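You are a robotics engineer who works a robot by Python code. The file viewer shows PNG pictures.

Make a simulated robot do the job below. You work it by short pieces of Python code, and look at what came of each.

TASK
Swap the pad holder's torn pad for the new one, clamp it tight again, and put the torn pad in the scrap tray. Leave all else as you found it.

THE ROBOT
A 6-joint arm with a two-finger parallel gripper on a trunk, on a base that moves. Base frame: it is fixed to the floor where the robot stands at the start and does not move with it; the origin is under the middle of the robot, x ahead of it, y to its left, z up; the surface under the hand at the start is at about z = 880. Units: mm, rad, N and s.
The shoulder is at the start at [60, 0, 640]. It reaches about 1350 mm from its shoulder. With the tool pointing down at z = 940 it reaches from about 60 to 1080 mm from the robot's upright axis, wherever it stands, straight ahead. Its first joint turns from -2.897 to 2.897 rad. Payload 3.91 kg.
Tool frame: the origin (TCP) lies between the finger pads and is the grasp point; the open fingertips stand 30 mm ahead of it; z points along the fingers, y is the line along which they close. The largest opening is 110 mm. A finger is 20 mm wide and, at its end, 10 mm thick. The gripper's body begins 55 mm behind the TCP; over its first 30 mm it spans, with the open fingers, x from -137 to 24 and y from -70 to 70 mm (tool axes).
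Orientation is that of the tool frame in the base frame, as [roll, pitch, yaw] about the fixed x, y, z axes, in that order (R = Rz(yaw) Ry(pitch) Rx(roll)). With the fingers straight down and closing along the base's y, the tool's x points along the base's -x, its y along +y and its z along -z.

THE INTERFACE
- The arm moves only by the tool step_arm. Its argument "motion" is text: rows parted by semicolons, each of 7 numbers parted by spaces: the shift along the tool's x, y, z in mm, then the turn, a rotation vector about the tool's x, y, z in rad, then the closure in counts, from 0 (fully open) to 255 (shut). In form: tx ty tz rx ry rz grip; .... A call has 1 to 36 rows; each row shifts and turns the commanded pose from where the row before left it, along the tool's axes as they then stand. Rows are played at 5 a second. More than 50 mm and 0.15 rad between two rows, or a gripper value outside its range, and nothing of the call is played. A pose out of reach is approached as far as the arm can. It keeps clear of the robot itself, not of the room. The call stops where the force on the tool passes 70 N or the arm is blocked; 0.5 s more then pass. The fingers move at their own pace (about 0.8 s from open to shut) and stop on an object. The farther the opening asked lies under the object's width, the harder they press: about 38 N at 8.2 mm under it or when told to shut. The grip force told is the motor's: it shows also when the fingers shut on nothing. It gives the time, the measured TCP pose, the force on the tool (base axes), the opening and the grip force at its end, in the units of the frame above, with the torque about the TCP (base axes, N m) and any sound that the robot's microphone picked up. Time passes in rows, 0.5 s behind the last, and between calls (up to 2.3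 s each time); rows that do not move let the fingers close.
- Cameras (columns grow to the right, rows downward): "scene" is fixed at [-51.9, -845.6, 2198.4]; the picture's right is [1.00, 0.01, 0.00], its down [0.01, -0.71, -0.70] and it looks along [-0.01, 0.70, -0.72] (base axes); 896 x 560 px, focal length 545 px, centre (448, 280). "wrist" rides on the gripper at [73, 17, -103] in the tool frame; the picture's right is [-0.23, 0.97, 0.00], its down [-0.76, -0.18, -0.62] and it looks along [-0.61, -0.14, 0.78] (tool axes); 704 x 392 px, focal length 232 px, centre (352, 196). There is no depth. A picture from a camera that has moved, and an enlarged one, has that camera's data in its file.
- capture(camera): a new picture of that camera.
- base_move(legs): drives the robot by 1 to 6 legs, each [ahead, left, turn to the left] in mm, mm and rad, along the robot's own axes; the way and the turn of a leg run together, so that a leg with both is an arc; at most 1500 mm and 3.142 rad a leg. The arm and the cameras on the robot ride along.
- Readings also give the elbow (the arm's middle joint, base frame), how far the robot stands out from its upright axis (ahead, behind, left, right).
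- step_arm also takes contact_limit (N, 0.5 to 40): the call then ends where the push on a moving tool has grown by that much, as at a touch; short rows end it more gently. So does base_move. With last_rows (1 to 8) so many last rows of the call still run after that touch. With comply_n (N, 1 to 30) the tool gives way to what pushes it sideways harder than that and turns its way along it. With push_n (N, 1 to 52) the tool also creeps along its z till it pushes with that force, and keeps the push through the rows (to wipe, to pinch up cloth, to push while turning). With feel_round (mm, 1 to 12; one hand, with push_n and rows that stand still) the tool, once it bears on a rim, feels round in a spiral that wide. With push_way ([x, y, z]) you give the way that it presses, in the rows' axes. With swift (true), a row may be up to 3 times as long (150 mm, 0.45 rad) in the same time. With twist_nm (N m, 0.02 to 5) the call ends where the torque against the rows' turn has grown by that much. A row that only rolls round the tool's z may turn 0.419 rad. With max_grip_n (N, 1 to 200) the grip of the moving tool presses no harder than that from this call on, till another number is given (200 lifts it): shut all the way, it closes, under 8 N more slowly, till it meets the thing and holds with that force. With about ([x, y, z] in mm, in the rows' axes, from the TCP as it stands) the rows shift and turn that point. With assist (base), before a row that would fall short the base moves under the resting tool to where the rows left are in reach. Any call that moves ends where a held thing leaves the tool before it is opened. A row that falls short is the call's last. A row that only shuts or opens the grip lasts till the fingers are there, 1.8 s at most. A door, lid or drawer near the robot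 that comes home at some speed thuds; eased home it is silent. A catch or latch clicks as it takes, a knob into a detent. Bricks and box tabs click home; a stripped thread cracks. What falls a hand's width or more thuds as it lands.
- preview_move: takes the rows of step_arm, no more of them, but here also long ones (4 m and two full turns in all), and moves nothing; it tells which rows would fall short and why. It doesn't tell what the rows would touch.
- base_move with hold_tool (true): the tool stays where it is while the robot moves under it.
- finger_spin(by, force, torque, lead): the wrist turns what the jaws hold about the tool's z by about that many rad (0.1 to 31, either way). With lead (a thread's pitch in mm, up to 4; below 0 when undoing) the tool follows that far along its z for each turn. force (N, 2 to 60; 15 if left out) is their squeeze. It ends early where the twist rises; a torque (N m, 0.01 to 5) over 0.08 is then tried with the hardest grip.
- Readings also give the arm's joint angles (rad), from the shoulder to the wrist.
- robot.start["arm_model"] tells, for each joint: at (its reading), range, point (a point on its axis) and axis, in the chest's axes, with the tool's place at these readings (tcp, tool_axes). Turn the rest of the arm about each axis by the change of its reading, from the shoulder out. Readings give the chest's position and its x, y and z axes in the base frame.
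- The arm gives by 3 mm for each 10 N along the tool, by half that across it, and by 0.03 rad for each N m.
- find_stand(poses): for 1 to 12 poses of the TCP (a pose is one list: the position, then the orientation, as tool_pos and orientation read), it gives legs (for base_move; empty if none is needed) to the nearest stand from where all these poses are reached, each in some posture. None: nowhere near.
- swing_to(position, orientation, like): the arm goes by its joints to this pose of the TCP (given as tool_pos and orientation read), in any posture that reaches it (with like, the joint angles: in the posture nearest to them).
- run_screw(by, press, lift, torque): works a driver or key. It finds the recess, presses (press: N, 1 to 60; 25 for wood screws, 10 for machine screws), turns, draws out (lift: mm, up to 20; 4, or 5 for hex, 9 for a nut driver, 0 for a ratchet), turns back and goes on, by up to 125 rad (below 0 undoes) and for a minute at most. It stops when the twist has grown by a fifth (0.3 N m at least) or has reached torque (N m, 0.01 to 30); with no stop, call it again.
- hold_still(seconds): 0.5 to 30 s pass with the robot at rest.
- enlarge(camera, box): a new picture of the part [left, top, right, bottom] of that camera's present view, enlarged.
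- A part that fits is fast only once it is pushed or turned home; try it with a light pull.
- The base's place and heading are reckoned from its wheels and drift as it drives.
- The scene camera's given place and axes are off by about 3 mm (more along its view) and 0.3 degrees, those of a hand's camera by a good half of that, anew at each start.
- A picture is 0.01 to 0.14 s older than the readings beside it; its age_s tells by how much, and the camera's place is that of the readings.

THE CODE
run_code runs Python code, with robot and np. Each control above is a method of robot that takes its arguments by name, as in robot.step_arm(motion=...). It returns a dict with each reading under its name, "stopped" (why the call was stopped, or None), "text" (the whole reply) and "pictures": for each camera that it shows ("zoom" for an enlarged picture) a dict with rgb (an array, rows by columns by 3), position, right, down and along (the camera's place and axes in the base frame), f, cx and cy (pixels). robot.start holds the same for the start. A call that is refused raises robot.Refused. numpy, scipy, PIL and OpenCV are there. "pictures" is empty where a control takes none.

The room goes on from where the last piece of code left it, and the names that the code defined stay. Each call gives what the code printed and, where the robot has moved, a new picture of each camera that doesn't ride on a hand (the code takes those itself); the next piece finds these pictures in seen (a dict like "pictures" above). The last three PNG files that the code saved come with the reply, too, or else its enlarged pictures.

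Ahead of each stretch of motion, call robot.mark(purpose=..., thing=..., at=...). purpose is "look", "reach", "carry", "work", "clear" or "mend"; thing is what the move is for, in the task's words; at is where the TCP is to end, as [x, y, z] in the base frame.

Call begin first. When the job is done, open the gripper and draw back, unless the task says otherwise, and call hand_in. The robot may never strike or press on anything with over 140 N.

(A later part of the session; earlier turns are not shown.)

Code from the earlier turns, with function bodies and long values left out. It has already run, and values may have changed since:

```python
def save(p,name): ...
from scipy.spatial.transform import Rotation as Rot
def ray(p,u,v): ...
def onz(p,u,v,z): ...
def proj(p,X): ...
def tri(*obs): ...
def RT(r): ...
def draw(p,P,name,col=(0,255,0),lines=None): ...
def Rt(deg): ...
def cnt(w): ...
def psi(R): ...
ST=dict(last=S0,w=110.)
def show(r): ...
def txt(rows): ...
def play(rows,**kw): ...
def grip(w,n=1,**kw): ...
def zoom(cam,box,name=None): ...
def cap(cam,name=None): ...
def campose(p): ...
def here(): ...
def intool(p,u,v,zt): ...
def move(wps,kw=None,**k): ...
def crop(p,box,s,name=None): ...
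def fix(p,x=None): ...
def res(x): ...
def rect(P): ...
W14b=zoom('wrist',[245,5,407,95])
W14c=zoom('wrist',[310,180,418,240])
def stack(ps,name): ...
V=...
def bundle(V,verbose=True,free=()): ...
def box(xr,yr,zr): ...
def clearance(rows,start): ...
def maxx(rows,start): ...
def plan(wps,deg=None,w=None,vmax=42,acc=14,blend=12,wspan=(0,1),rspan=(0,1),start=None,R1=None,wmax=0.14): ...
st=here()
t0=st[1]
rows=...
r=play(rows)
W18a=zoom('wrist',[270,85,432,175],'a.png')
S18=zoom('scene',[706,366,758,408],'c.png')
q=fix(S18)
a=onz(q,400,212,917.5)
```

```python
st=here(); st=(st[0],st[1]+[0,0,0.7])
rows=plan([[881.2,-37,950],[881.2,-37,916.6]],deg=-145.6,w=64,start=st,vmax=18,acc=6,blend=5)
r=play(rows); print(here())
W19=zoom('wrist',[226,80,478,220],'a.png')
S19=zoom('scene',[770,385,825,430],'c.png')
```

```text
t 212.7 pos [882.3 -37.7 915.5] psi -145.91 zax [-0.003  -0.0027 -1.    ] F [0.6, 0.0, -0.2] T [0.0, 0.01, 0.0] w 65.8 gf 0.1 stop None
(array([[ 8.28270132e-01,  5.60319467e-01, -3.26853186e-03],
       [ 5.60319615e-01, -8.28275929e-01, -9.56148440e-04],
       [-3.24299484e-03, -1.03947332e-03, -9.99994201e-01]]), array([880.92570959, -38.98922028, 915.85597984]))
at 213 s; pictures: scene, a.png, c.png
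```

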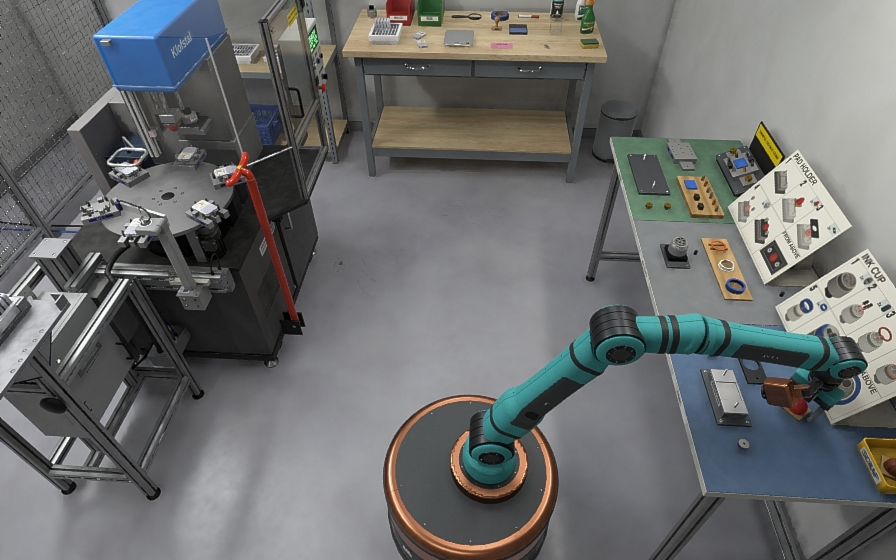

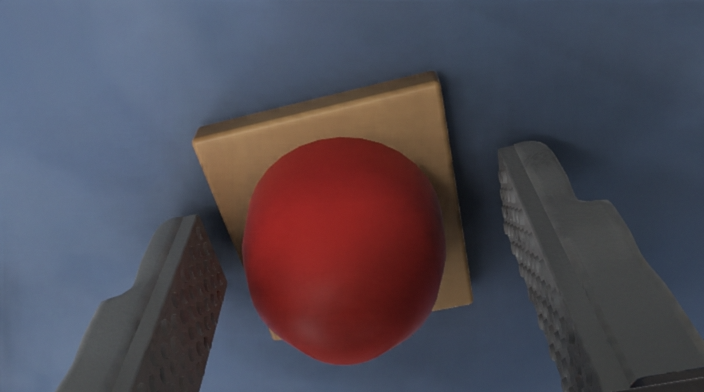

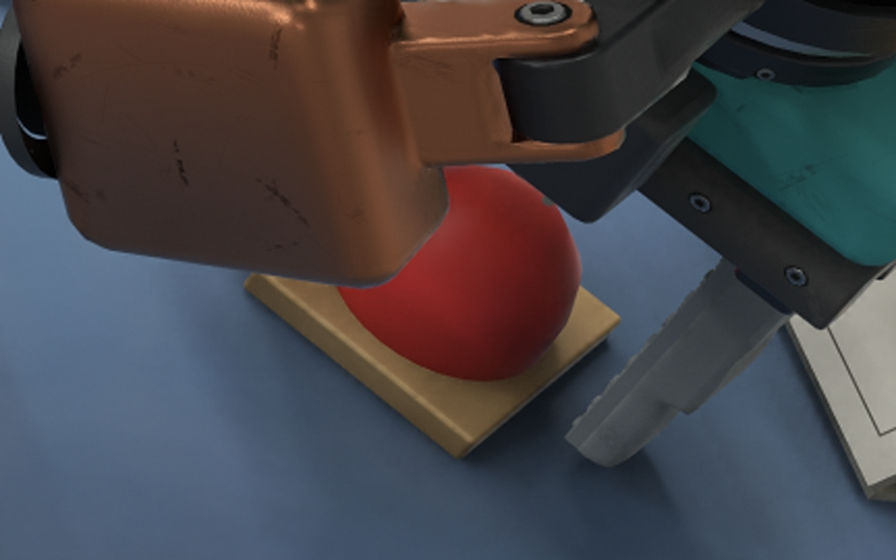

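```python
for z in (24,25,26):
    rect(np.array([intool(W19,u,v,z) for u,v in[(191.5,142),(439,80),(472.5,304),(273,341)]]))
r=grip(0,max_grip_n=25)
W20=zoom('wrist',[226,80,478,220],'a.png')
W20b=zoom('wrist',[285,100,403,165]); W20c=zoom('wrist',[300,160,418,225]); stack([W20b,W20c],'b.png')
print(here())
```

```text
[[28.4, -27.1, 24.0], [29.3, 24.0, 24.0], [-26.2, 24.2, 24.0], [-26.3, -27.0, 24.0]] 
  sides [51.2 55.5 51.1 54.8] ang [ 89.1 179.9 -90.2  -0.2] c [ 1.3 -1.5 24. ]
[[28.1, -27.5, 25.0], [28.9, 24.1, 25.0], [-27.0, 24.2, 25.0], [-27.1, -27.3, 25.0]] 
  sides [51.6 55.9 51.5 55.2] ang [ 89.1 179.9 -90.2  -0.2] c [ 0.7 -1.6 25. ]
[[27.7, -27.8, 26.0], [28.6, 24.2, 26.0], [-27.8, 24.3, 26.0], [-27.9, -27.7, 26.0]] 
  sides [52.  56.3 51.9 55.6] ang [ 89.1 179.9 -90.2  -0.2] c [ 0.2 -1.8 26. ]
t 213.9 pos [882.2 -38.  915.7] psi -145.97 zax [-0.0059 -0.002  -1.    ] F [1.2, 0.8, 1.4] T [-0.02, -0.04, 0.0] w 51.1 gf 22.1 stop None
(array([[ 8.28027221e-01,  5.60666600e-01, -4.88719085e-03],
       [ 5.60670411e-01, -8.28038783e-01, -6.80853466e-04],
       [-4.42851537e-03, -2.17633810e-03, -9.99987826e-01]]), array([880.87089184, -39.29060971, 916.06286186]))
at 214 s; pictures: scene, a.png, b.png
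```

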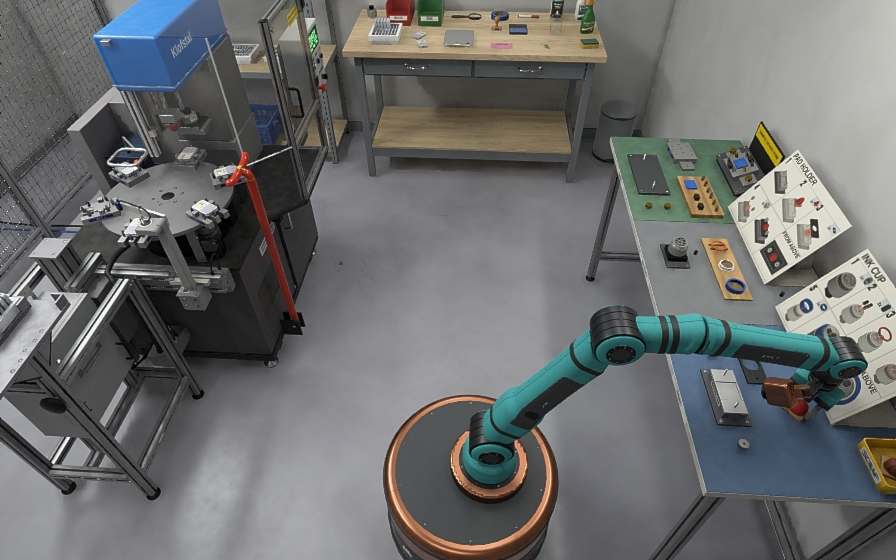

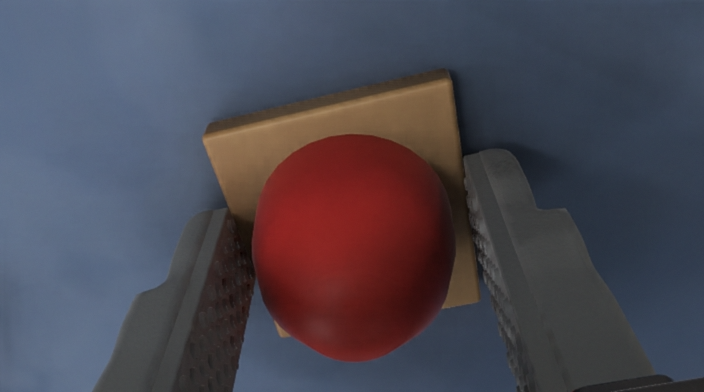

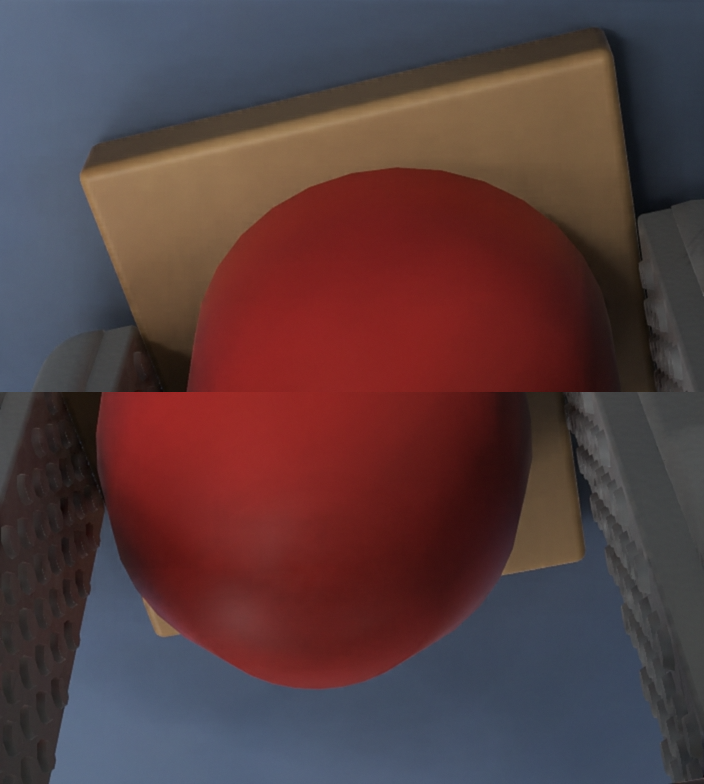

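```python
PIN=np.array([intool(W20b,79.5,178,25.8),intool(W20b,612,50,25.8),intool(W20c,584.5,168,25.8),intool(W20c,157,246,25.8)]); rect(PIN)
robot.mark(purpose='carry',thing='new pad',at=[699.3,-0.8,948])
st=here(); st=(st[0],0.5*(st[1]+np.array(ST['last']['tool_pos']))); t0=st[1]
rows=plan([[t0[0],t0[1],950],[835,-28,995],[715,-4,995],[699.3,-1.2,978],[699.3,-1.2,955.5]],deg=-92.5,start=st,vmax=34,acc=8,blend=7,rspan=(0.12,0.8))
print(len(rows),clearance(rows,st))
r=play(rows); print(here())
W21=cap('wrist')
W21a=zoom('wrist',[190,50,514,230],'a.png')
W21b=zoom('wrist',[285,95,403,160]); W21c=zoom('wrist',[305,175,423,240]); stack([W21b,W21c],'b.png')
W21d=zoom('wrist',[245,5,407,95],'c.png')
```

```text
[[28.0, -25.4, 25.8], [28.3, 26.5, 25.8], [-27.3, 26.2, 25.8], [-27.2, -25.5, 25.8]] 
  sides [51.9 55.6 51.7 55.2] ang [ 8.960e+01 -1.797e+02 -8.990e+01  1.000e-01] c [ 0.4  0.5 25.8]
13 36.6
t 217.1 pos [701.3   1.2 956.5] psi -92.45 zax [-7.e-04 -3.e-03 -1.e+00] F [-0.5, -0.2, -0.7] T [0.02, -0.03, 0.04] w 51.1 gf 22.4 stop None
(array([[ 4.22028070e-02,  9.99108831e-01, -6.83971547e-04],
       [ 9.99109060e-01, -4.22027279e-02,  1.29707008e-04],
       [ 1.00725952e-04, -6.88836169e-04, -9.99999758e-01]]), array([701.15123506,  -2.00388787, 955.80435196]))
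at 217 s; pictures: scene, a.png, b.png, c.png
```

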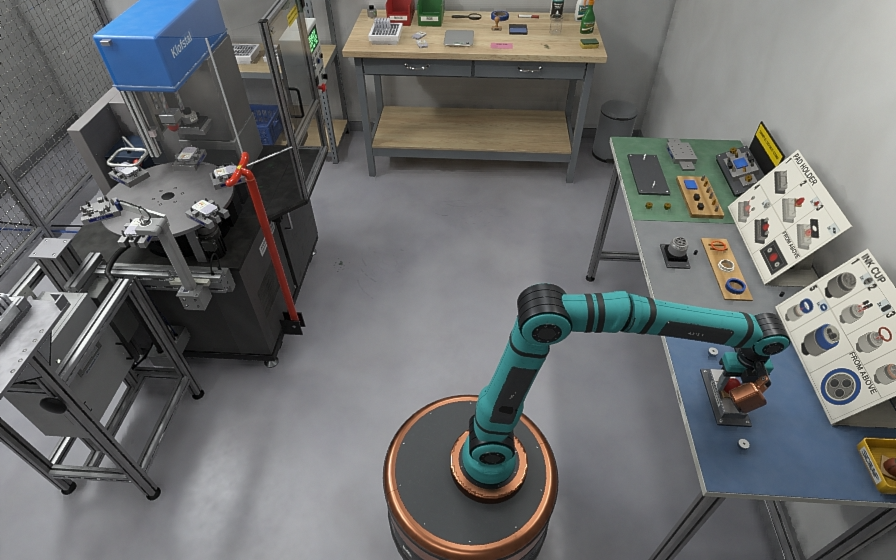

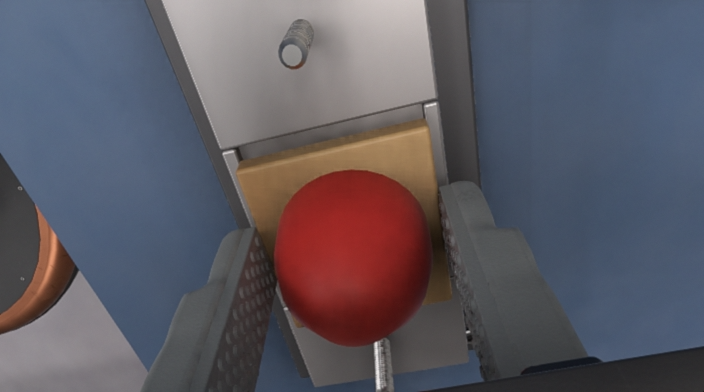

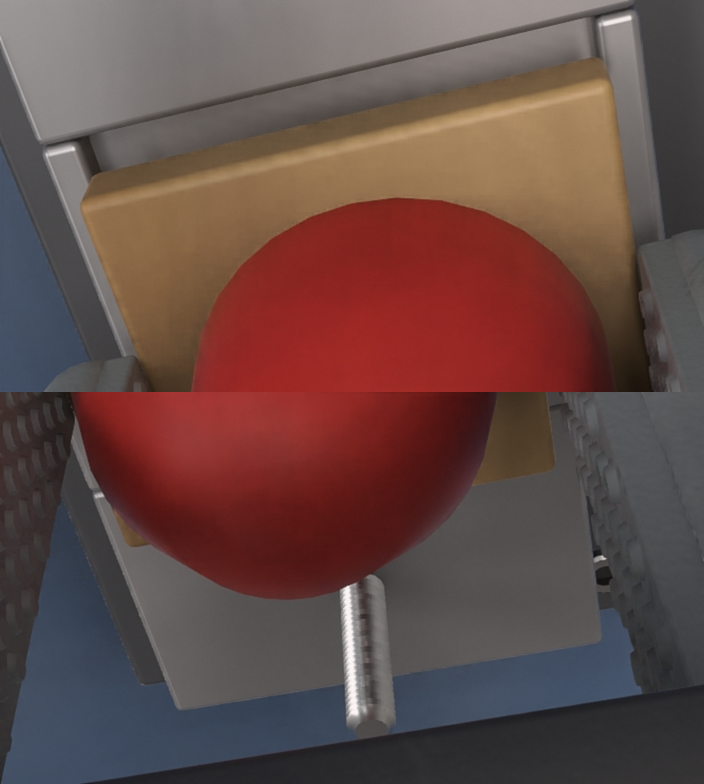

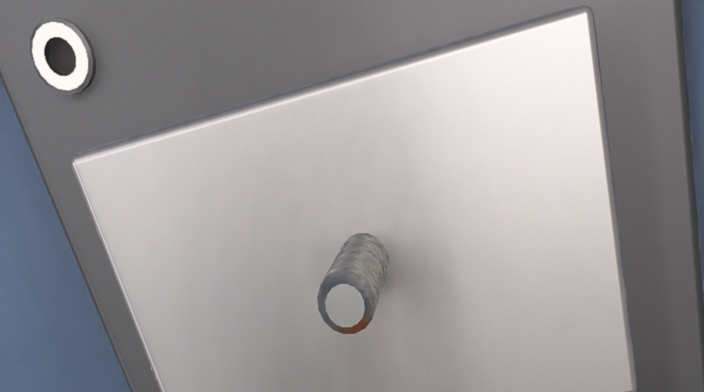

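```python
for z in (37.5,38.5,39.5):
    print(z,'pocket edge',intool(W21b,85,134,z),intool(W21b,597,13,z),'far gap',intool(W21c,95,100,z),intool(W21c,558,14,z))
    rect(np.array([intool(W21d,72,160,z),intool(W21d,592,8,z),intool(W21c,602,250,z),intool(W21c,178,318,z)]))
for z in (11,12,13):
    a=intool(W21d,344.5,304,z); b=intool(W21c,371,336,z); print(z,a,b,np.linalg.norm(a-b),(a+b)/2)
print('pad');rect(np.array([intool(W21b,80.5,208,25.8),intool(W21b,612,80,25.8),intool(W21c,555.5,78,25.8),intool(W21c,128,156,25.8)]))
print('pad bottom',intool(W21b,94,174,33.8),intool(W21b,602,57,33.8))
print('ref block (torn pad view)'); 
for z in (33.5,34.5): rect(np.array([intool(W14b,68,189,z),intool(W14b,597,33,z),intool(W14c,633,271,z),intool(W14c,168,347,z)]))
```

```text
37.5 pocket edge [ 31.12 -25.76  37.5 ] [30.9  26.85 37.5 ] far gap [-26.42 -30.58  37.5 ] [-26.72  28.53  37.5 ]
[[71.6, -30.3, 37.5], [71.4, 30.8, 37.5], [-67.9, 30.3, 37.5], [-67.5, -31.2, 37.5]] 
  sides [ 61.1 139.4  61.5 139.2] ang [  90.2 -179.8  -89.6    0.4] c [ 1.9 -0.1 37.5]
38.5 pocket edge [ 30.82 -26.07  38.5 ] [30.6  26.92 38.5 ] far gap [-27.13 -30.92  38.5 ] [-27.43  28.61  38.5 ]
[[71.6, -30.6, 38.5], [71.4, 30.9, 38.5], [-68.9, 30.4, 38.5], [-68.5, -31.6, 38.5]] 
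  sides [ 61.5 140.4  62.  140.2] ang [  90.2 -179.8  -89.6    0.4] c [ 1.4 -0.2 38.5]
39.5 pocket edge [ 30.52 -26.37  39.5 ] [30.3  26.99 39.5 ] far gap [-27.84 -31.25  39.5 ] [-28.14  28.69  39.5 ]
[[71.6, -30.9, 39.5], [71.4, 31.0, 39.5], [-70.0, 30.5, 39.5], [-69.5, -31.9, 39.5]] 
  sides [ 61.9 141.4  62.4 141.2] ang [  90.2 -179.8  -89.6    0.4] c [ 0.9 -0.3 39.5]
11 [5.432e+01 3.000e-02 1.100e+01] [-49.27  -0.42  11.  ] 103.59097740633592 [ 2.525 -0.195 11.   ]
12 [54.15 -0.12 12.  ] [-50.35  -0.57  12.  ] 104.50096889502987 [ 1.9   -0.345 12.   ]
13 [53.98 -0.27 13.  ] [-51.42  -0.72  13.  ] 105.40096062180838 [ 1.28  -0.495 13.   ]
pad
[[27.9, -25.3, 25.8], [28.3, 26.5, 25.8], [-27.3, 26.3, 25.8], [-27.2, -25.4, 25.8]] 
  sides [51.8 55.6 51.7 55.1] ang [ 8.960e+01 -1.798e+02 -8.990e+01  1.000e-01] c [ 0.4  0.6 25.8]
pad bottom [ 28.18 -25.24  33.8 ] [27.9  26.49 33.8 ]
ref block (torn pad view)
[[69.2, -30.6, 33.5], [69.3, 30.6, 33.5], [-69.8, 30.4, 33.5], [-70.0, -30.8, 33.5]] 
  sides [ 61.3 139.2  61.2 139.2] ang [ 8.990e+01 -1.799e+02 -9.010e+01  1.000e-01] c [-0.3 -0.1 33.5]
[[69.2, -31.0, 34.5], [69.3, 30.7, 34.5], [-70.9, 30.5, 34.5], [-71.0, -31.2, 34.5]] 
  sides [ 61.7 140.2  61.7 140.2] ang [ 8.990e+01 -1.799e+02 -9.010e+01  1.000e-01] c [-0.8 -0.2 34.5]
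at 217 s; pictures: none, as the robot has not moved
```

```python
r=play([[0.9,-0.35,1.0,0,0,0.002,255],[0.6,-0.25,1.5,0,0,0.002,255]])
W22b=zoom('wrist',[285,95,403,160]); W22c=zoom('wrist',[305,175,423,240]); stack([W22b,W22c],'b.png')
W22d=zoom('wrist',[245,5,407,95],'c.png')
```

```text
t 217.8 pos [7.014e+02 5.000e-01 9.536e+02] psi -92.45 zax [-7.e-04 -3.e-03 -1.e+00] F [-0.3, 0.2, -0.7] T [0.0, 0.02, -0.04] w 51.1 gf 22.5 stop None
at 218 s; pictures: scene, b.png, c.png
```

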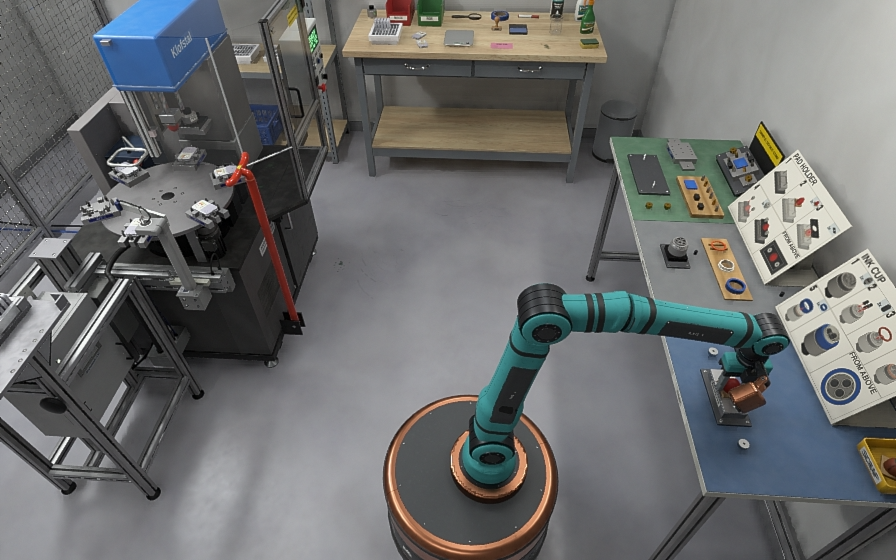

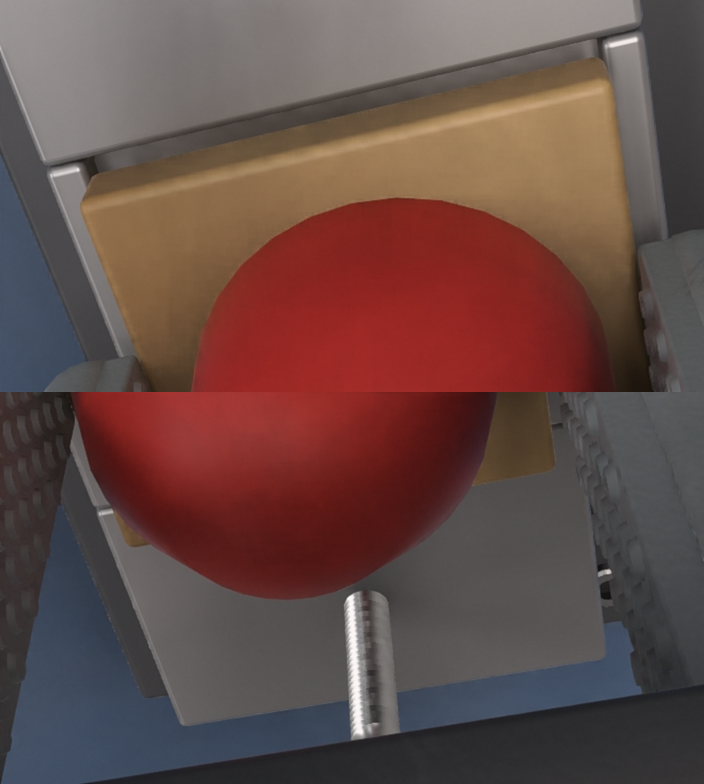

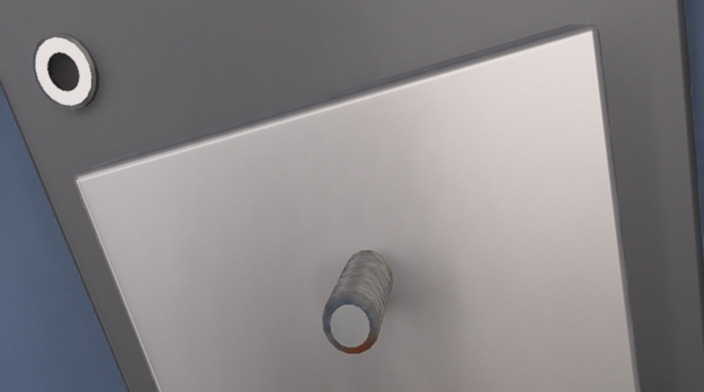

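```python
for z in (36,37,38):
    print(z,'pocket edge',intool(W22b,88,156,z),intool(W22b,601,36,z),'far gap',intool(W22c,99,116,z),intool(W22c,558,32,z))
    B=np.array([intool(W22d,76,179,z),intool(W22d,596,27,z),intool(W22c,607,267,z),intool(W22c,181,334,z)]); rect(B)
```

```text
36 pocket edge [ 29.38 -25.84  36.  ] [29.16 26.82 36.  ] far gap [-27.93 -30.38  36.  ] [-28.29  28.12  36.  ]
[[69.9, -30.2, 36.0], [69.8, 30.8, 36.0], [-69.9, 30.6, 36.0], [-69.4, -31.2, 36.0]] 
  sides [ 61.  139.7  61.8 139.2] ang [  90.1 -179.9  -89.5    0.4] c [ 0.1  0.  36. ]
37 pocket edge [ 29.06 -26.15  37.  ] [28.84 26.89 37.  ] far gap [-28.66 -30.72  37.  ] [-29.02  28.2   37.  ]
[[69.8, -30.5, 37.0], [69.8, 30.9, 37.0], [-70.9, 30.7, 37.0], [-70.4, -31.5, 37.0]] 
  sides [ 61.4 140.7  62.2 140.2] ang [  90.1 -179.9  -89.5    0.4] c [-0.4 -0.1 37. ]
38 pocket edge [ 28.74 -26.46  38.  ] [28.53 26.96 38.  ] far gap [-29.39 -31.06  38.  ] [-29.75  28.28  38.  ]
[[69.8, -30.8, 38.0], [69.7, 31.0, 38.0], [-72.0, 30.8, 38.0], [-71.4, -31.9, 38.0]] 
  sides [ 61.9 141.7  62.7 141.2] ang [  90.1 -179.9  -89.5    0.4] c [-1.  -0.2 38. ]
at 218 s; pictures: none, as the robot has not moved
```

```python
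r=play([[0,0,1.5,0,0,0,255]]*7,contact_limit=4); print(r['text']); print(here()[1])
W23b=zoom('wrist',[285,95,403,160]); W23c=zoom('wrist',[305,175,423,240]); stack([W23b,W23c],'b.png')
W23d=zoom('wrist',[245,5,407,95],'c.png')
S23=zoom('scene',[706,366,758,408],'a.png')
```

```text
t 219.9 pos [701.    1.6 946.2] psi -92.45 zax [-8.e-04 -5.e-03 -1.e+00] F [0.1, 0.5, 0.7] T [-0.03, -0.02, 0.03] w 51.1 gf 22.2 stop stopped in row 7: the force on the tool changed by as much as was asked; the commanded pose now lies on the row's line, as far along as the tool got
clock: 219.9
tool_pos: [701.0, 1.6, 946.2]
orientation: [-3.141, 0.005, 1.528]
force: [0.1, 0.5, 0.7]
torque: [-0.03, -0.02, 0.03]
width: 51.1
finger_force: 22.2
joint angles: [-0.003, 0.079, 0.0, 1.71, -0.003, 1.349, 1.618]
elbow: [155.2, 1.2, 1225.5]
joints allow a turn about the tool's z of: [1.396, -4.538]
robot x, y, heading: [3.6, -1.5, -0.002]
stands out: [758.0, 305.0, 305.0, 305.0]
chest position: [63.3, 0.5, 639.2]
chest axes: [[1.0, 0.0, -0.0033], [0.0, 1.0, 0.0], [0.0033, 0.0, 1.0]]
stopped in row 7: the force on the tool changed by as much as was asked; the commanded pose now lies on the row's line, as far along as the tool got
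[6.99449173e+02 1.53943016e-02 9.45181250e+02]
at 220 s; pictures: scene, b.png, c.png, a.png
```

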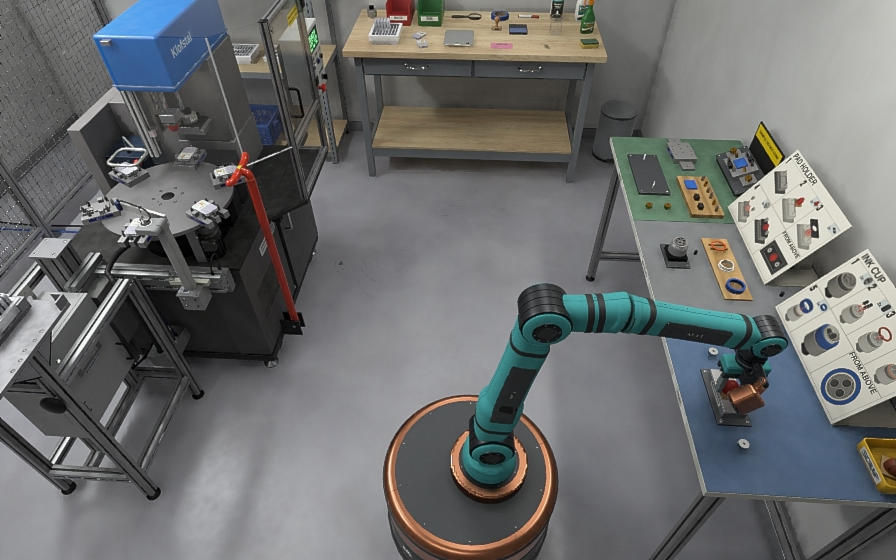

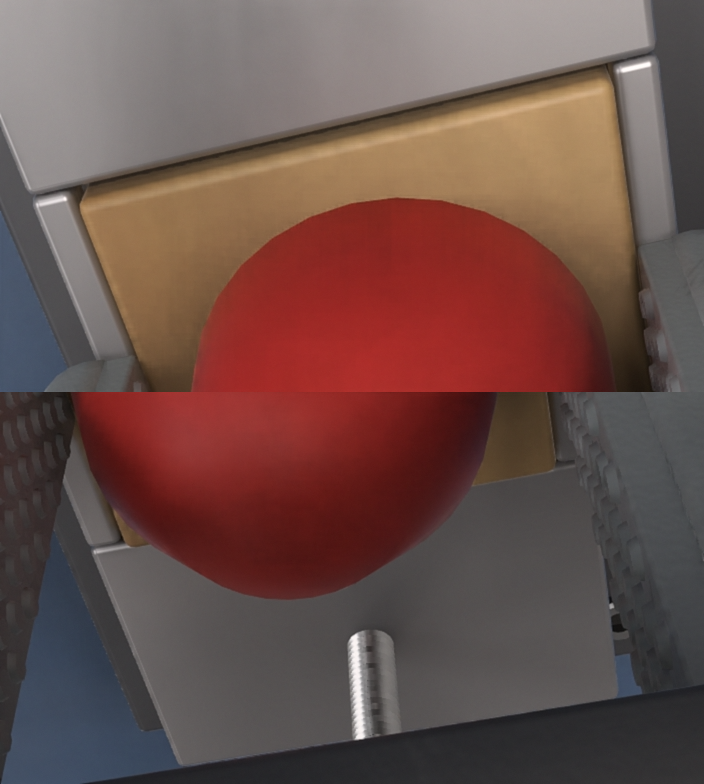

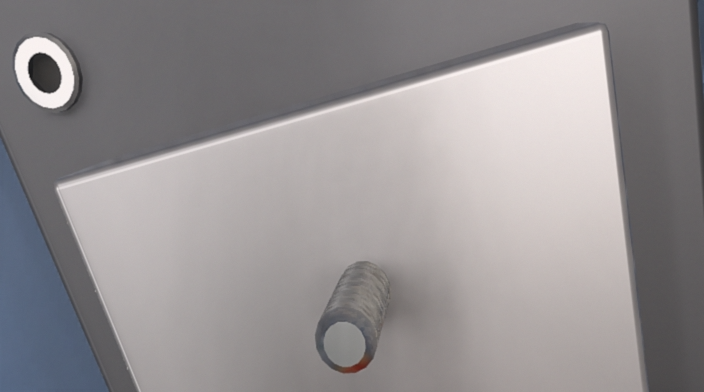

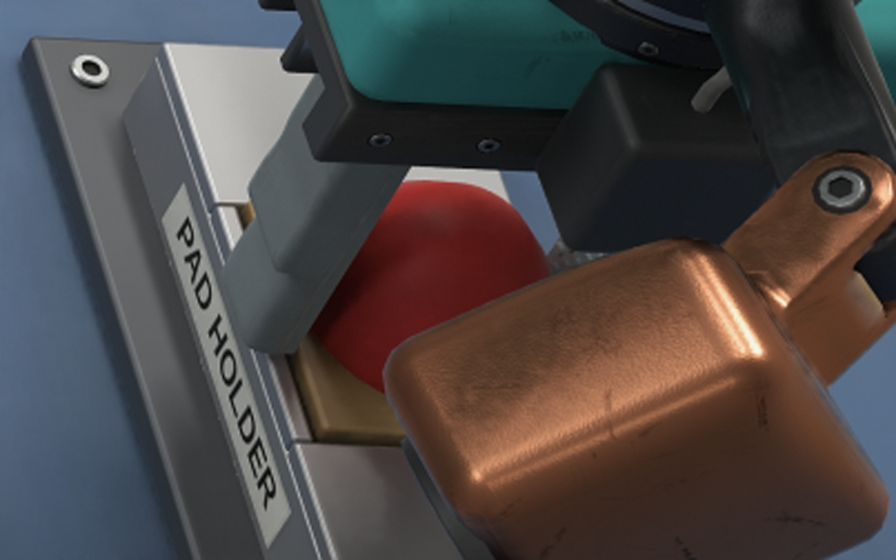

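```python
def best():
    R,t=here(); R2,t2=RT(ST['last'])
    return Rot.from_matrix(np.array([R,R2])).mean().as_matrix(),0.5*(t+t2)
def move(wps,kw=None,**k):
    r=play(plan(wps,start=best(),**k),**(kw or {})); R,t=here(); print('   cam-derived',t.round(2),'psi %.2f'%psi(R),R[:,2].round(4),'aim',np.round(wps[-1],1)); return r
robot.mark(purpose='clear',thing='new pad',at=[699.8,0,947])
grip(66)
W24=zoom('wrist',[226,80,478,220],'b.png')
robot.mark(purpose='reach',thing='clamp plate',at=[811.8,111.6,915])
t0=best()[1]
r=move([[t0[0],t0[1],1003],[765,60,1003],[811.8,111.6,960],[811.8,111.6,915.0]],deg=-92.3,w=74,vmax=32,acc=8,blend=7,wspan=(0.2,0.6))
W25=cap('wrist','w.png')
S25=zoom('scene',[706,366,758,408],'a.png')
```

```text
t 220.4 pos [700.9   1.6 945.8] psi -92.45 zax [-0.0018 -0.0049 -1.    ] F [0.0, -1.0, -0.2] T [0.0, 0.0, 0.0] w 66.1 gf 0.0 stop None
t 223.5 pos [813.7 112.3 914.6] psi -92.45 zax [ 0.0015 -0.0011 -1.    ] F [-0.2, 0.0, 1.1] T [-0.01, 0.03, 0.01] w 73.3 gf 0.0 stop None
   cam-derived [812.47 110.23 915.74] psi -92.40 [ 1.2e-03  5.0e-04 -1.0e+00] aim [811.8 111.6 915. ]
at 223 s; pictures: scene, b.png, w.png, a.png
```

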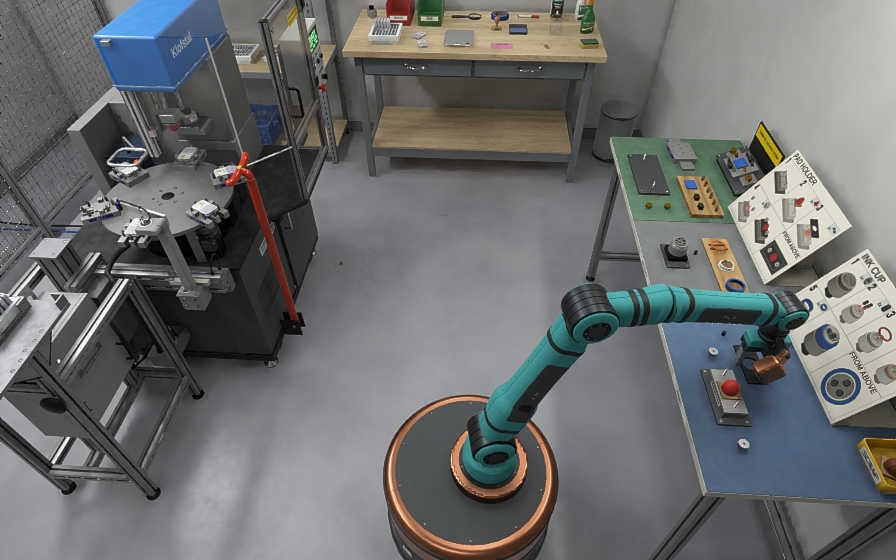

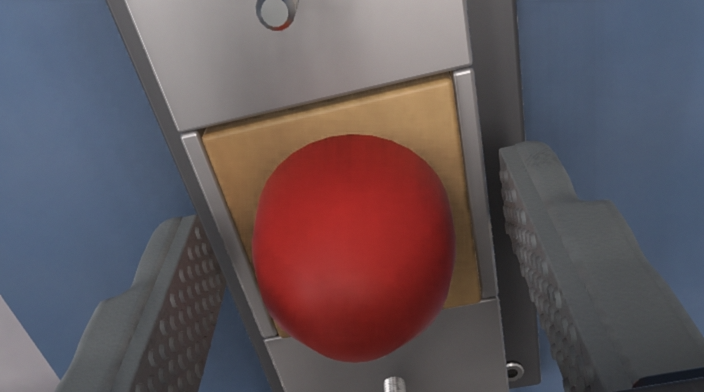

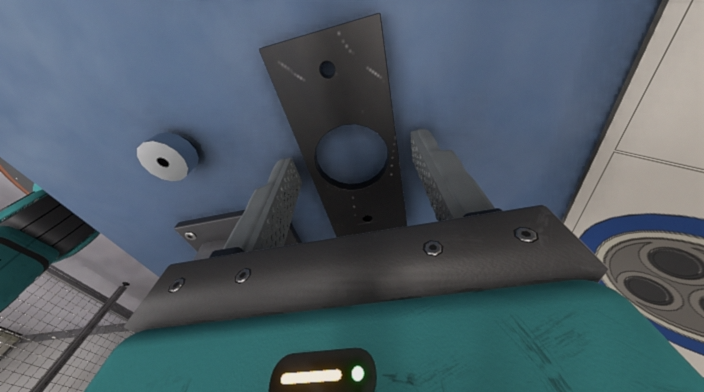

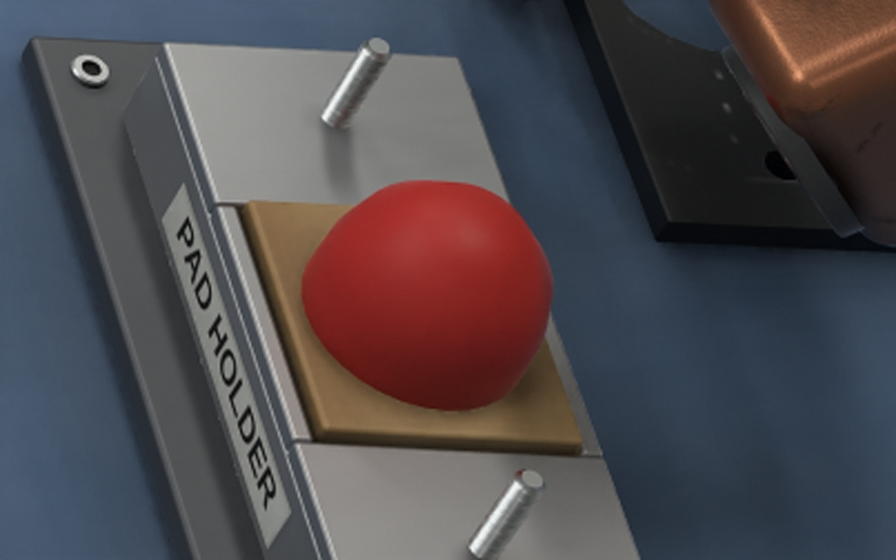

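```python
grip(0,max_grip_n=200)
robot.mark(purpose='carry',thing='clamp plate',at=[699.5,-1.5,953])
t0=best()[1]
r=move([[t0[0],t0[1],965],[775,75,1008],[699.8,-1.5,1008],[699.8,-1.5,979.5]],deg=-92.6,vmax=30,acc=7,blend=7)
W26=cap('wrist','w.png')
W26b=zoom('wrist',[245,5,407,95],'a.png'); W26c=zoom('wrist',[310,180,418,240],'b.png')
```

```text
t 224.7 pos [813.6 112.2 914.6] psi -92.45 zax [-7.e-04 -3.e-03 -1.e+00] F [-0.6, -0.2, 0.3] T [0.02, 0.04, -0.02] w 57.1 gf 37.8 stop None
t 227.7 pos [699.5  -1.4 979.9] psi -92.57 zax [ 0.0017  0.0019 -1.    ] F [-0.1, -0.3, -1.8] T [-0.06, -0.01, 0.02] w 57.1 gf 38.0 stop None
   cam-derived [698.89  -2.85 979.56] psi -92.53 [ 0.002   0.0041 -1.    ] aim [699.8  -1.5 979.5]
at 228 s; pictures: scene, w.png, a.png, b.png
```

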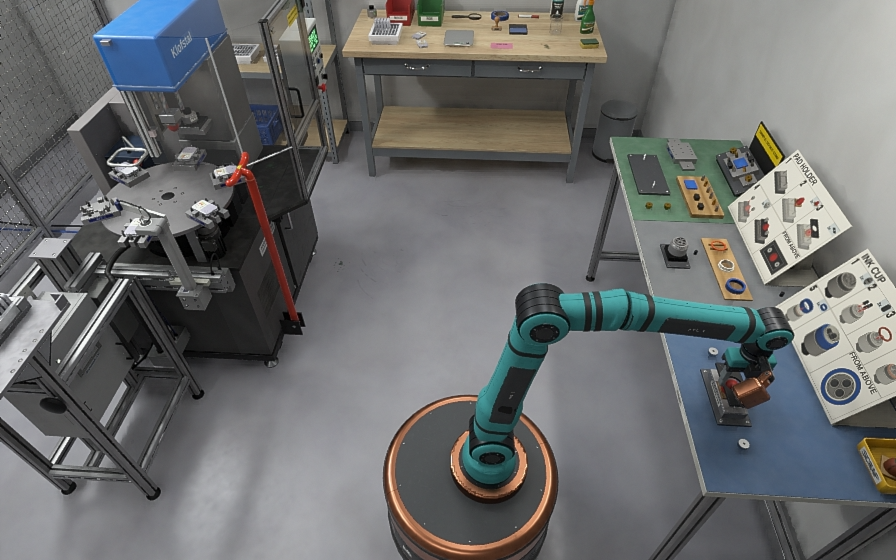

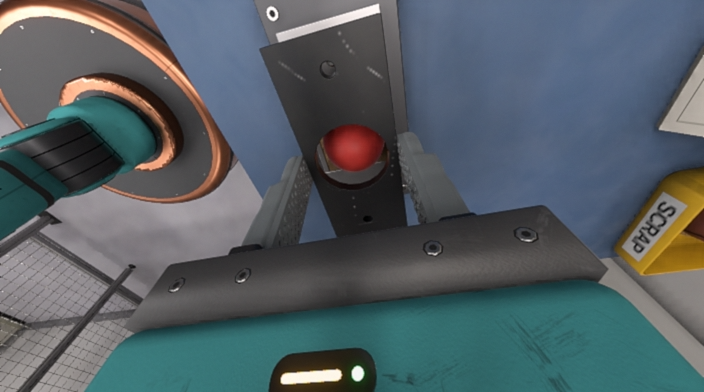

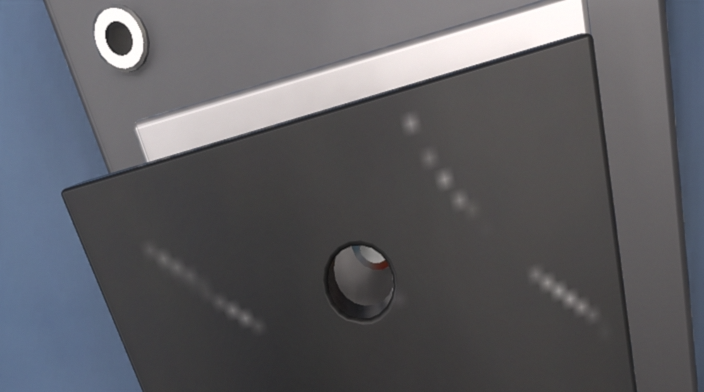

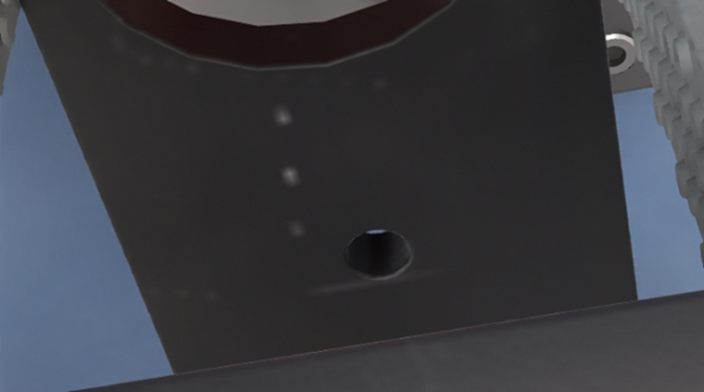

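```python
W26e=zoom('wrist',[270,37,388,102]); crop(W26e,(270,110,430,270),4,'a.png')
for z in (23,24,25):
    a=intool(W26b,359.5,281,z); b=intool(W26c,378.5,253.5,z); print(z,a,b,np.linalg.norm(a-b),np.linalg.norm(intool(W26b,61,192,z)-intool(W26b,592,33,z)),np.linalg.norm(intool(W26b,325,281,z)-intool(W26b,394,281,z)))
V['v21']=[('studFar',W21d,344.5,304),('studNear',W21c,371,336),('scrTL',W21d,60,56),('blkTL',W21d,72,160),('blkTR',W21d,592,8),('blkBR',W21c,602,250),('blkBL',W21c,178,318)]
V['v22']=[('studFar',W22d,349.5,325.5),('scrTL',W22d,63.5,71.5),('blkTL',W22d,76,179),('blkTR',W22d,596,27),('blkBR',W22c,607,267),('blkBL',W22c,181,334)]
V['v26']=[('scrTL',W26b,118.5,38.5),('scrBR',W26c,614.5,54.5),('blkTL',W26b,134,126)]
m,poses,XX=bundle(V)
for v in('v21','v26'):
    R,t=poses[v]; print(v,[(R.T@(XX[k]-t)).round(2) for k in('studFar','studNear')])
```

```text
23 [54.15  0.57 23.  ] [-49.2    0.91  23.  ] 103.35055926312154 56.920640368850385 7.691722823919229
24 [54.    0.44 24.  ] [-50.18   0.78  24.  ] 104.18055480750715 57.37063534596772 7.744966107091755
25 [53.85  0.31 25.  ] [-51.15   0.65  25.  ] 105.00055047474751 57.830677844894744 7.805664609756175
  big v0 blkBL [-3.5 -1.5]
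  big v10 blkBR [-2.1  0.1]
  big v21 blkBR [-2.3 -0.3]
  big v22 blkBR [-1.8 -0.5]
mount [-8.413e-01 -2.353e-01 -6.400e-03  1.400e-03  2.000e-03  4.000e-04] cost 21.850027651873564
v0 [ 613.51  341.82 1085.76] psi -0.02 [-0.0022 -0.001  -1.    ]
v1 [706.71  45.17 997.09] psi 42.11 [-8.0e-04 -3.5e-03 -1.0e+00]
v2 [701.39  51.47 966.08] psi 42.06 [-0.0046  0.0035 -1.    ]
v6 [696.2  -52.97 989.11] psi 29.81 [-0.0029  0.0052 -1.    ]
v10 [ 6.9893e+02 -1.6000e-01  9.7976e+02] psi 87.14 [ 0.0014  0.0021 -1.    ]
v11 [ 6.9952e+02 -6.8000e-01  9.5199e+02] psi 87.67 [-9.e-04  2.e-03 -1.e+00]
v14 [699.28  -1.57 951.71] psi 87.36 [ 5.e-04 -4.e-04 -1.e+00]
v21 [700.73  -1.84 955.77] psi -92.43 [-5.e-04 -2.e-04 -1.e+00]
v22 [ 7.0058e+02 -8.0000e-02  9.5395e+02] psi -92.47 [-0.0014 -0.0016 -1.    ]
v26 [698.68  -3.42 979.9 ] psi -92.51 [ 0.0019  0.0039 -1.    ]
blkBL [666.11 -68.69 917.79]
blkBR [727.31 -71.45 917.93]
blkTL [672.76  70.47 917.52]
blkTR [733.98  67.69 917.71]
npB [872.66 -74.25 891.38]
npL [844.29 -32.04 890.67]
npT [886.93  -1.28 892.77]
nutFar [702.1   51.53 948.83]
nutNear [697.35 -52.64 948.74]
padTop [ 6.9973e+02 -5.4000e-01  9.5635e+02]
scrBR [731.69 -82.46 892.11]
scrTL [668.56  81.25 892.34]
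studFar [702.44  51.68 943.63]
studNear [697.58 -52.74 943.59]
v21 [array([53.55, -0.56, 12.12]), array([-50.99,  -0.98,  12.19])]
v26 [array([55.07,  1.28, 36.5 ]), array([-49.47,   1.  ,  36.12])]
at 228 s; pictures: a.png
```

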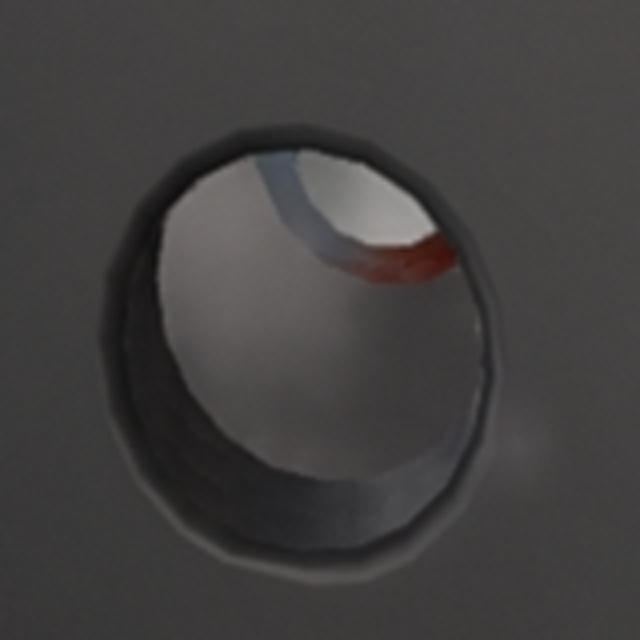

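```python
print(intool(W26e,366,148,36.5))
r=play([[1.1,0.6,1.0,0,0,0.002,255],[0.8,0.5,1.5,0,0,0.002,255]])
W27b=zoom('wrist',[245,5,407,95],'a.png'); W27c=zoom('wrist',[310,180,418,240],'b.png')
W27e=zoom('wrist',[270,37,388,102]); crop(W27e,(270,110,430,270),4,'c.png');
```

```text
[55.31  1.78 36.5 ]
t 228.3 pos [7.000e+02 2.000e-01 9.777e+02] psi -92.57 zax [-5.e-04  2.e-03 -1.e+00] F [-1.0, -0.5, -0.9] T [-0.01, 0.02, 0.01] w 57.1 gf 38.1 stop None
at 228 s; pictures: scene, a.png, b.png, c.png
```

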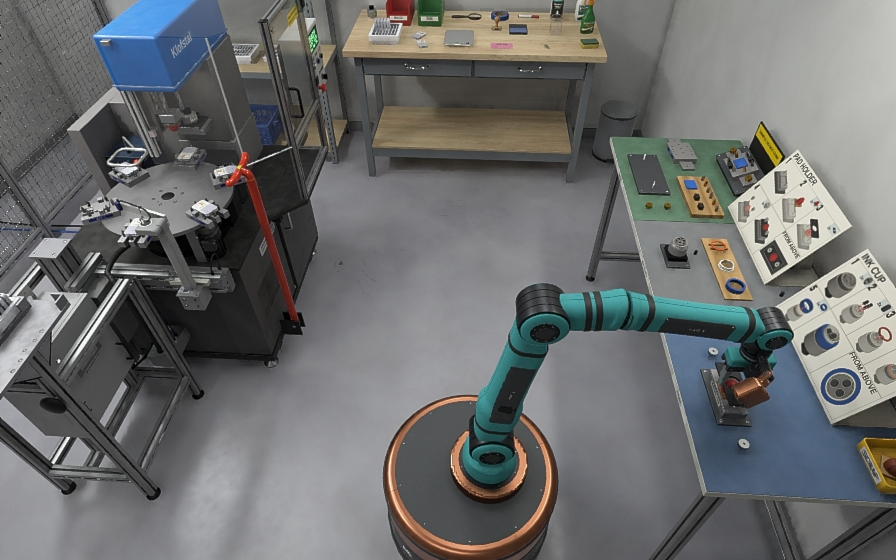

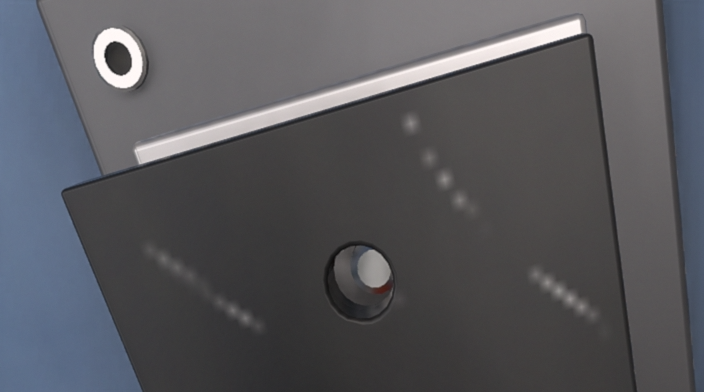

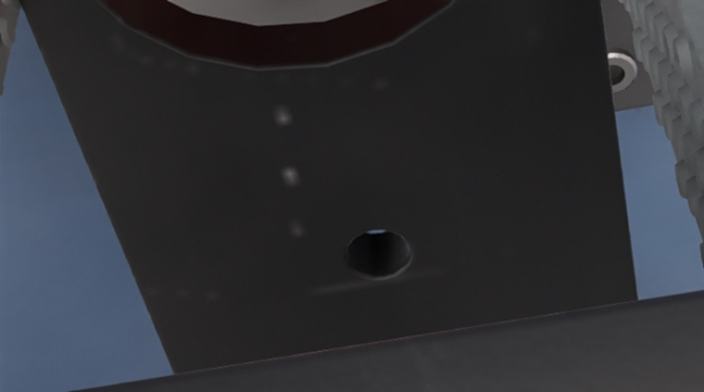

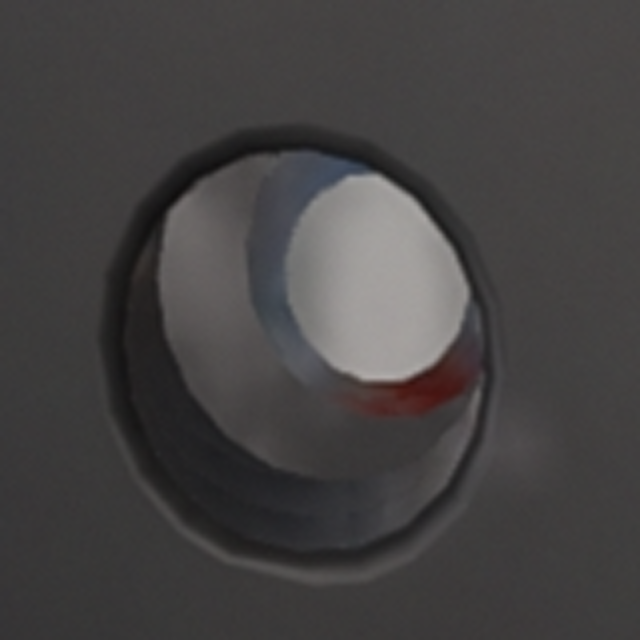

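```python
print(intool(W27e,270+378/4,110+278/4,34.2))
V['v27']=[('scrTL',W27b,118,58.5),('scrBR',W27c,617,74),('blkTL',W27b,133,146),('blkTR',W27b,584,16),('studFar',W27e,270+378/4,110+278/4)]
m,poses,XX=bundle(V,verbose=False)
for v in('v21','v26','v27'):
    R,t=poses[v]; print(v,t.round(2),[(R.T@(XX[k]-t)).round(2) for k in('studFar','studNear')])
```

```text
[53.31  1.21 34.2 ]
  big v0 blkBL [-3.6 -1.5]
  big v10 blkBR [-2.   0.1]
  big v21 blkBR [-2.2 -0.2]
  big v22 blkBL [ 1.8 -0.5]
  big v27 blkTL [0.8 2.1]
v21 [700.75  -1.72 955.9 ] [array([53.46, -0.56, 12.12]), array([-51.05,  -0.98,  12.17])]
v26 [698.74  -3.25 979.96] [array([54.94,  1.27, 36.41]), array([-49.58,   0.95,  36.03])]
v27 [699.3   -1.02 977.81] [array([52.7 ,  0.77, 34.24]), array([-51.82,   0.59,  33.89])]
at 228 s; pictures: none, as the robot has not moved
```

```python
r=play([[-0.6,0.6,1.0,0,0,0.002,255]]+[[0,0,3,0,0,0,255]]*7+[[0,0,2,0,0,0,255]]*4,contact_limit=7); print(here()[1])
W28=cap('wrist','w.png')
W28b=zoom('wrist',[245,5,407,95]); W28c=zoom('wrist',[310,180,418,240]); stack([W28b,W28c],'b.png')
S28=zoom('scene',[690,355,790,430],'c.png')
```

```text
t 231.3 pos [6.998e+02 6.000e-01 9.537e+02] psi -93.08 zax [ 0.0025 -0.0021 -1.    ] F [0.2, 0.5, 0.1] T [-0.05, -0.05, 0.02] w 57.1 gf 37.9 stop stopped in row 12: the force on the tool changed by as much as was asked; the commanded pose now lies on the row's line, as far along as the tool got
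[ 7.00003669e+02 -6.31977859e-02  9.52534081e+02]
at 231 s; pictures: scene, w.png, b.png, c.png
```

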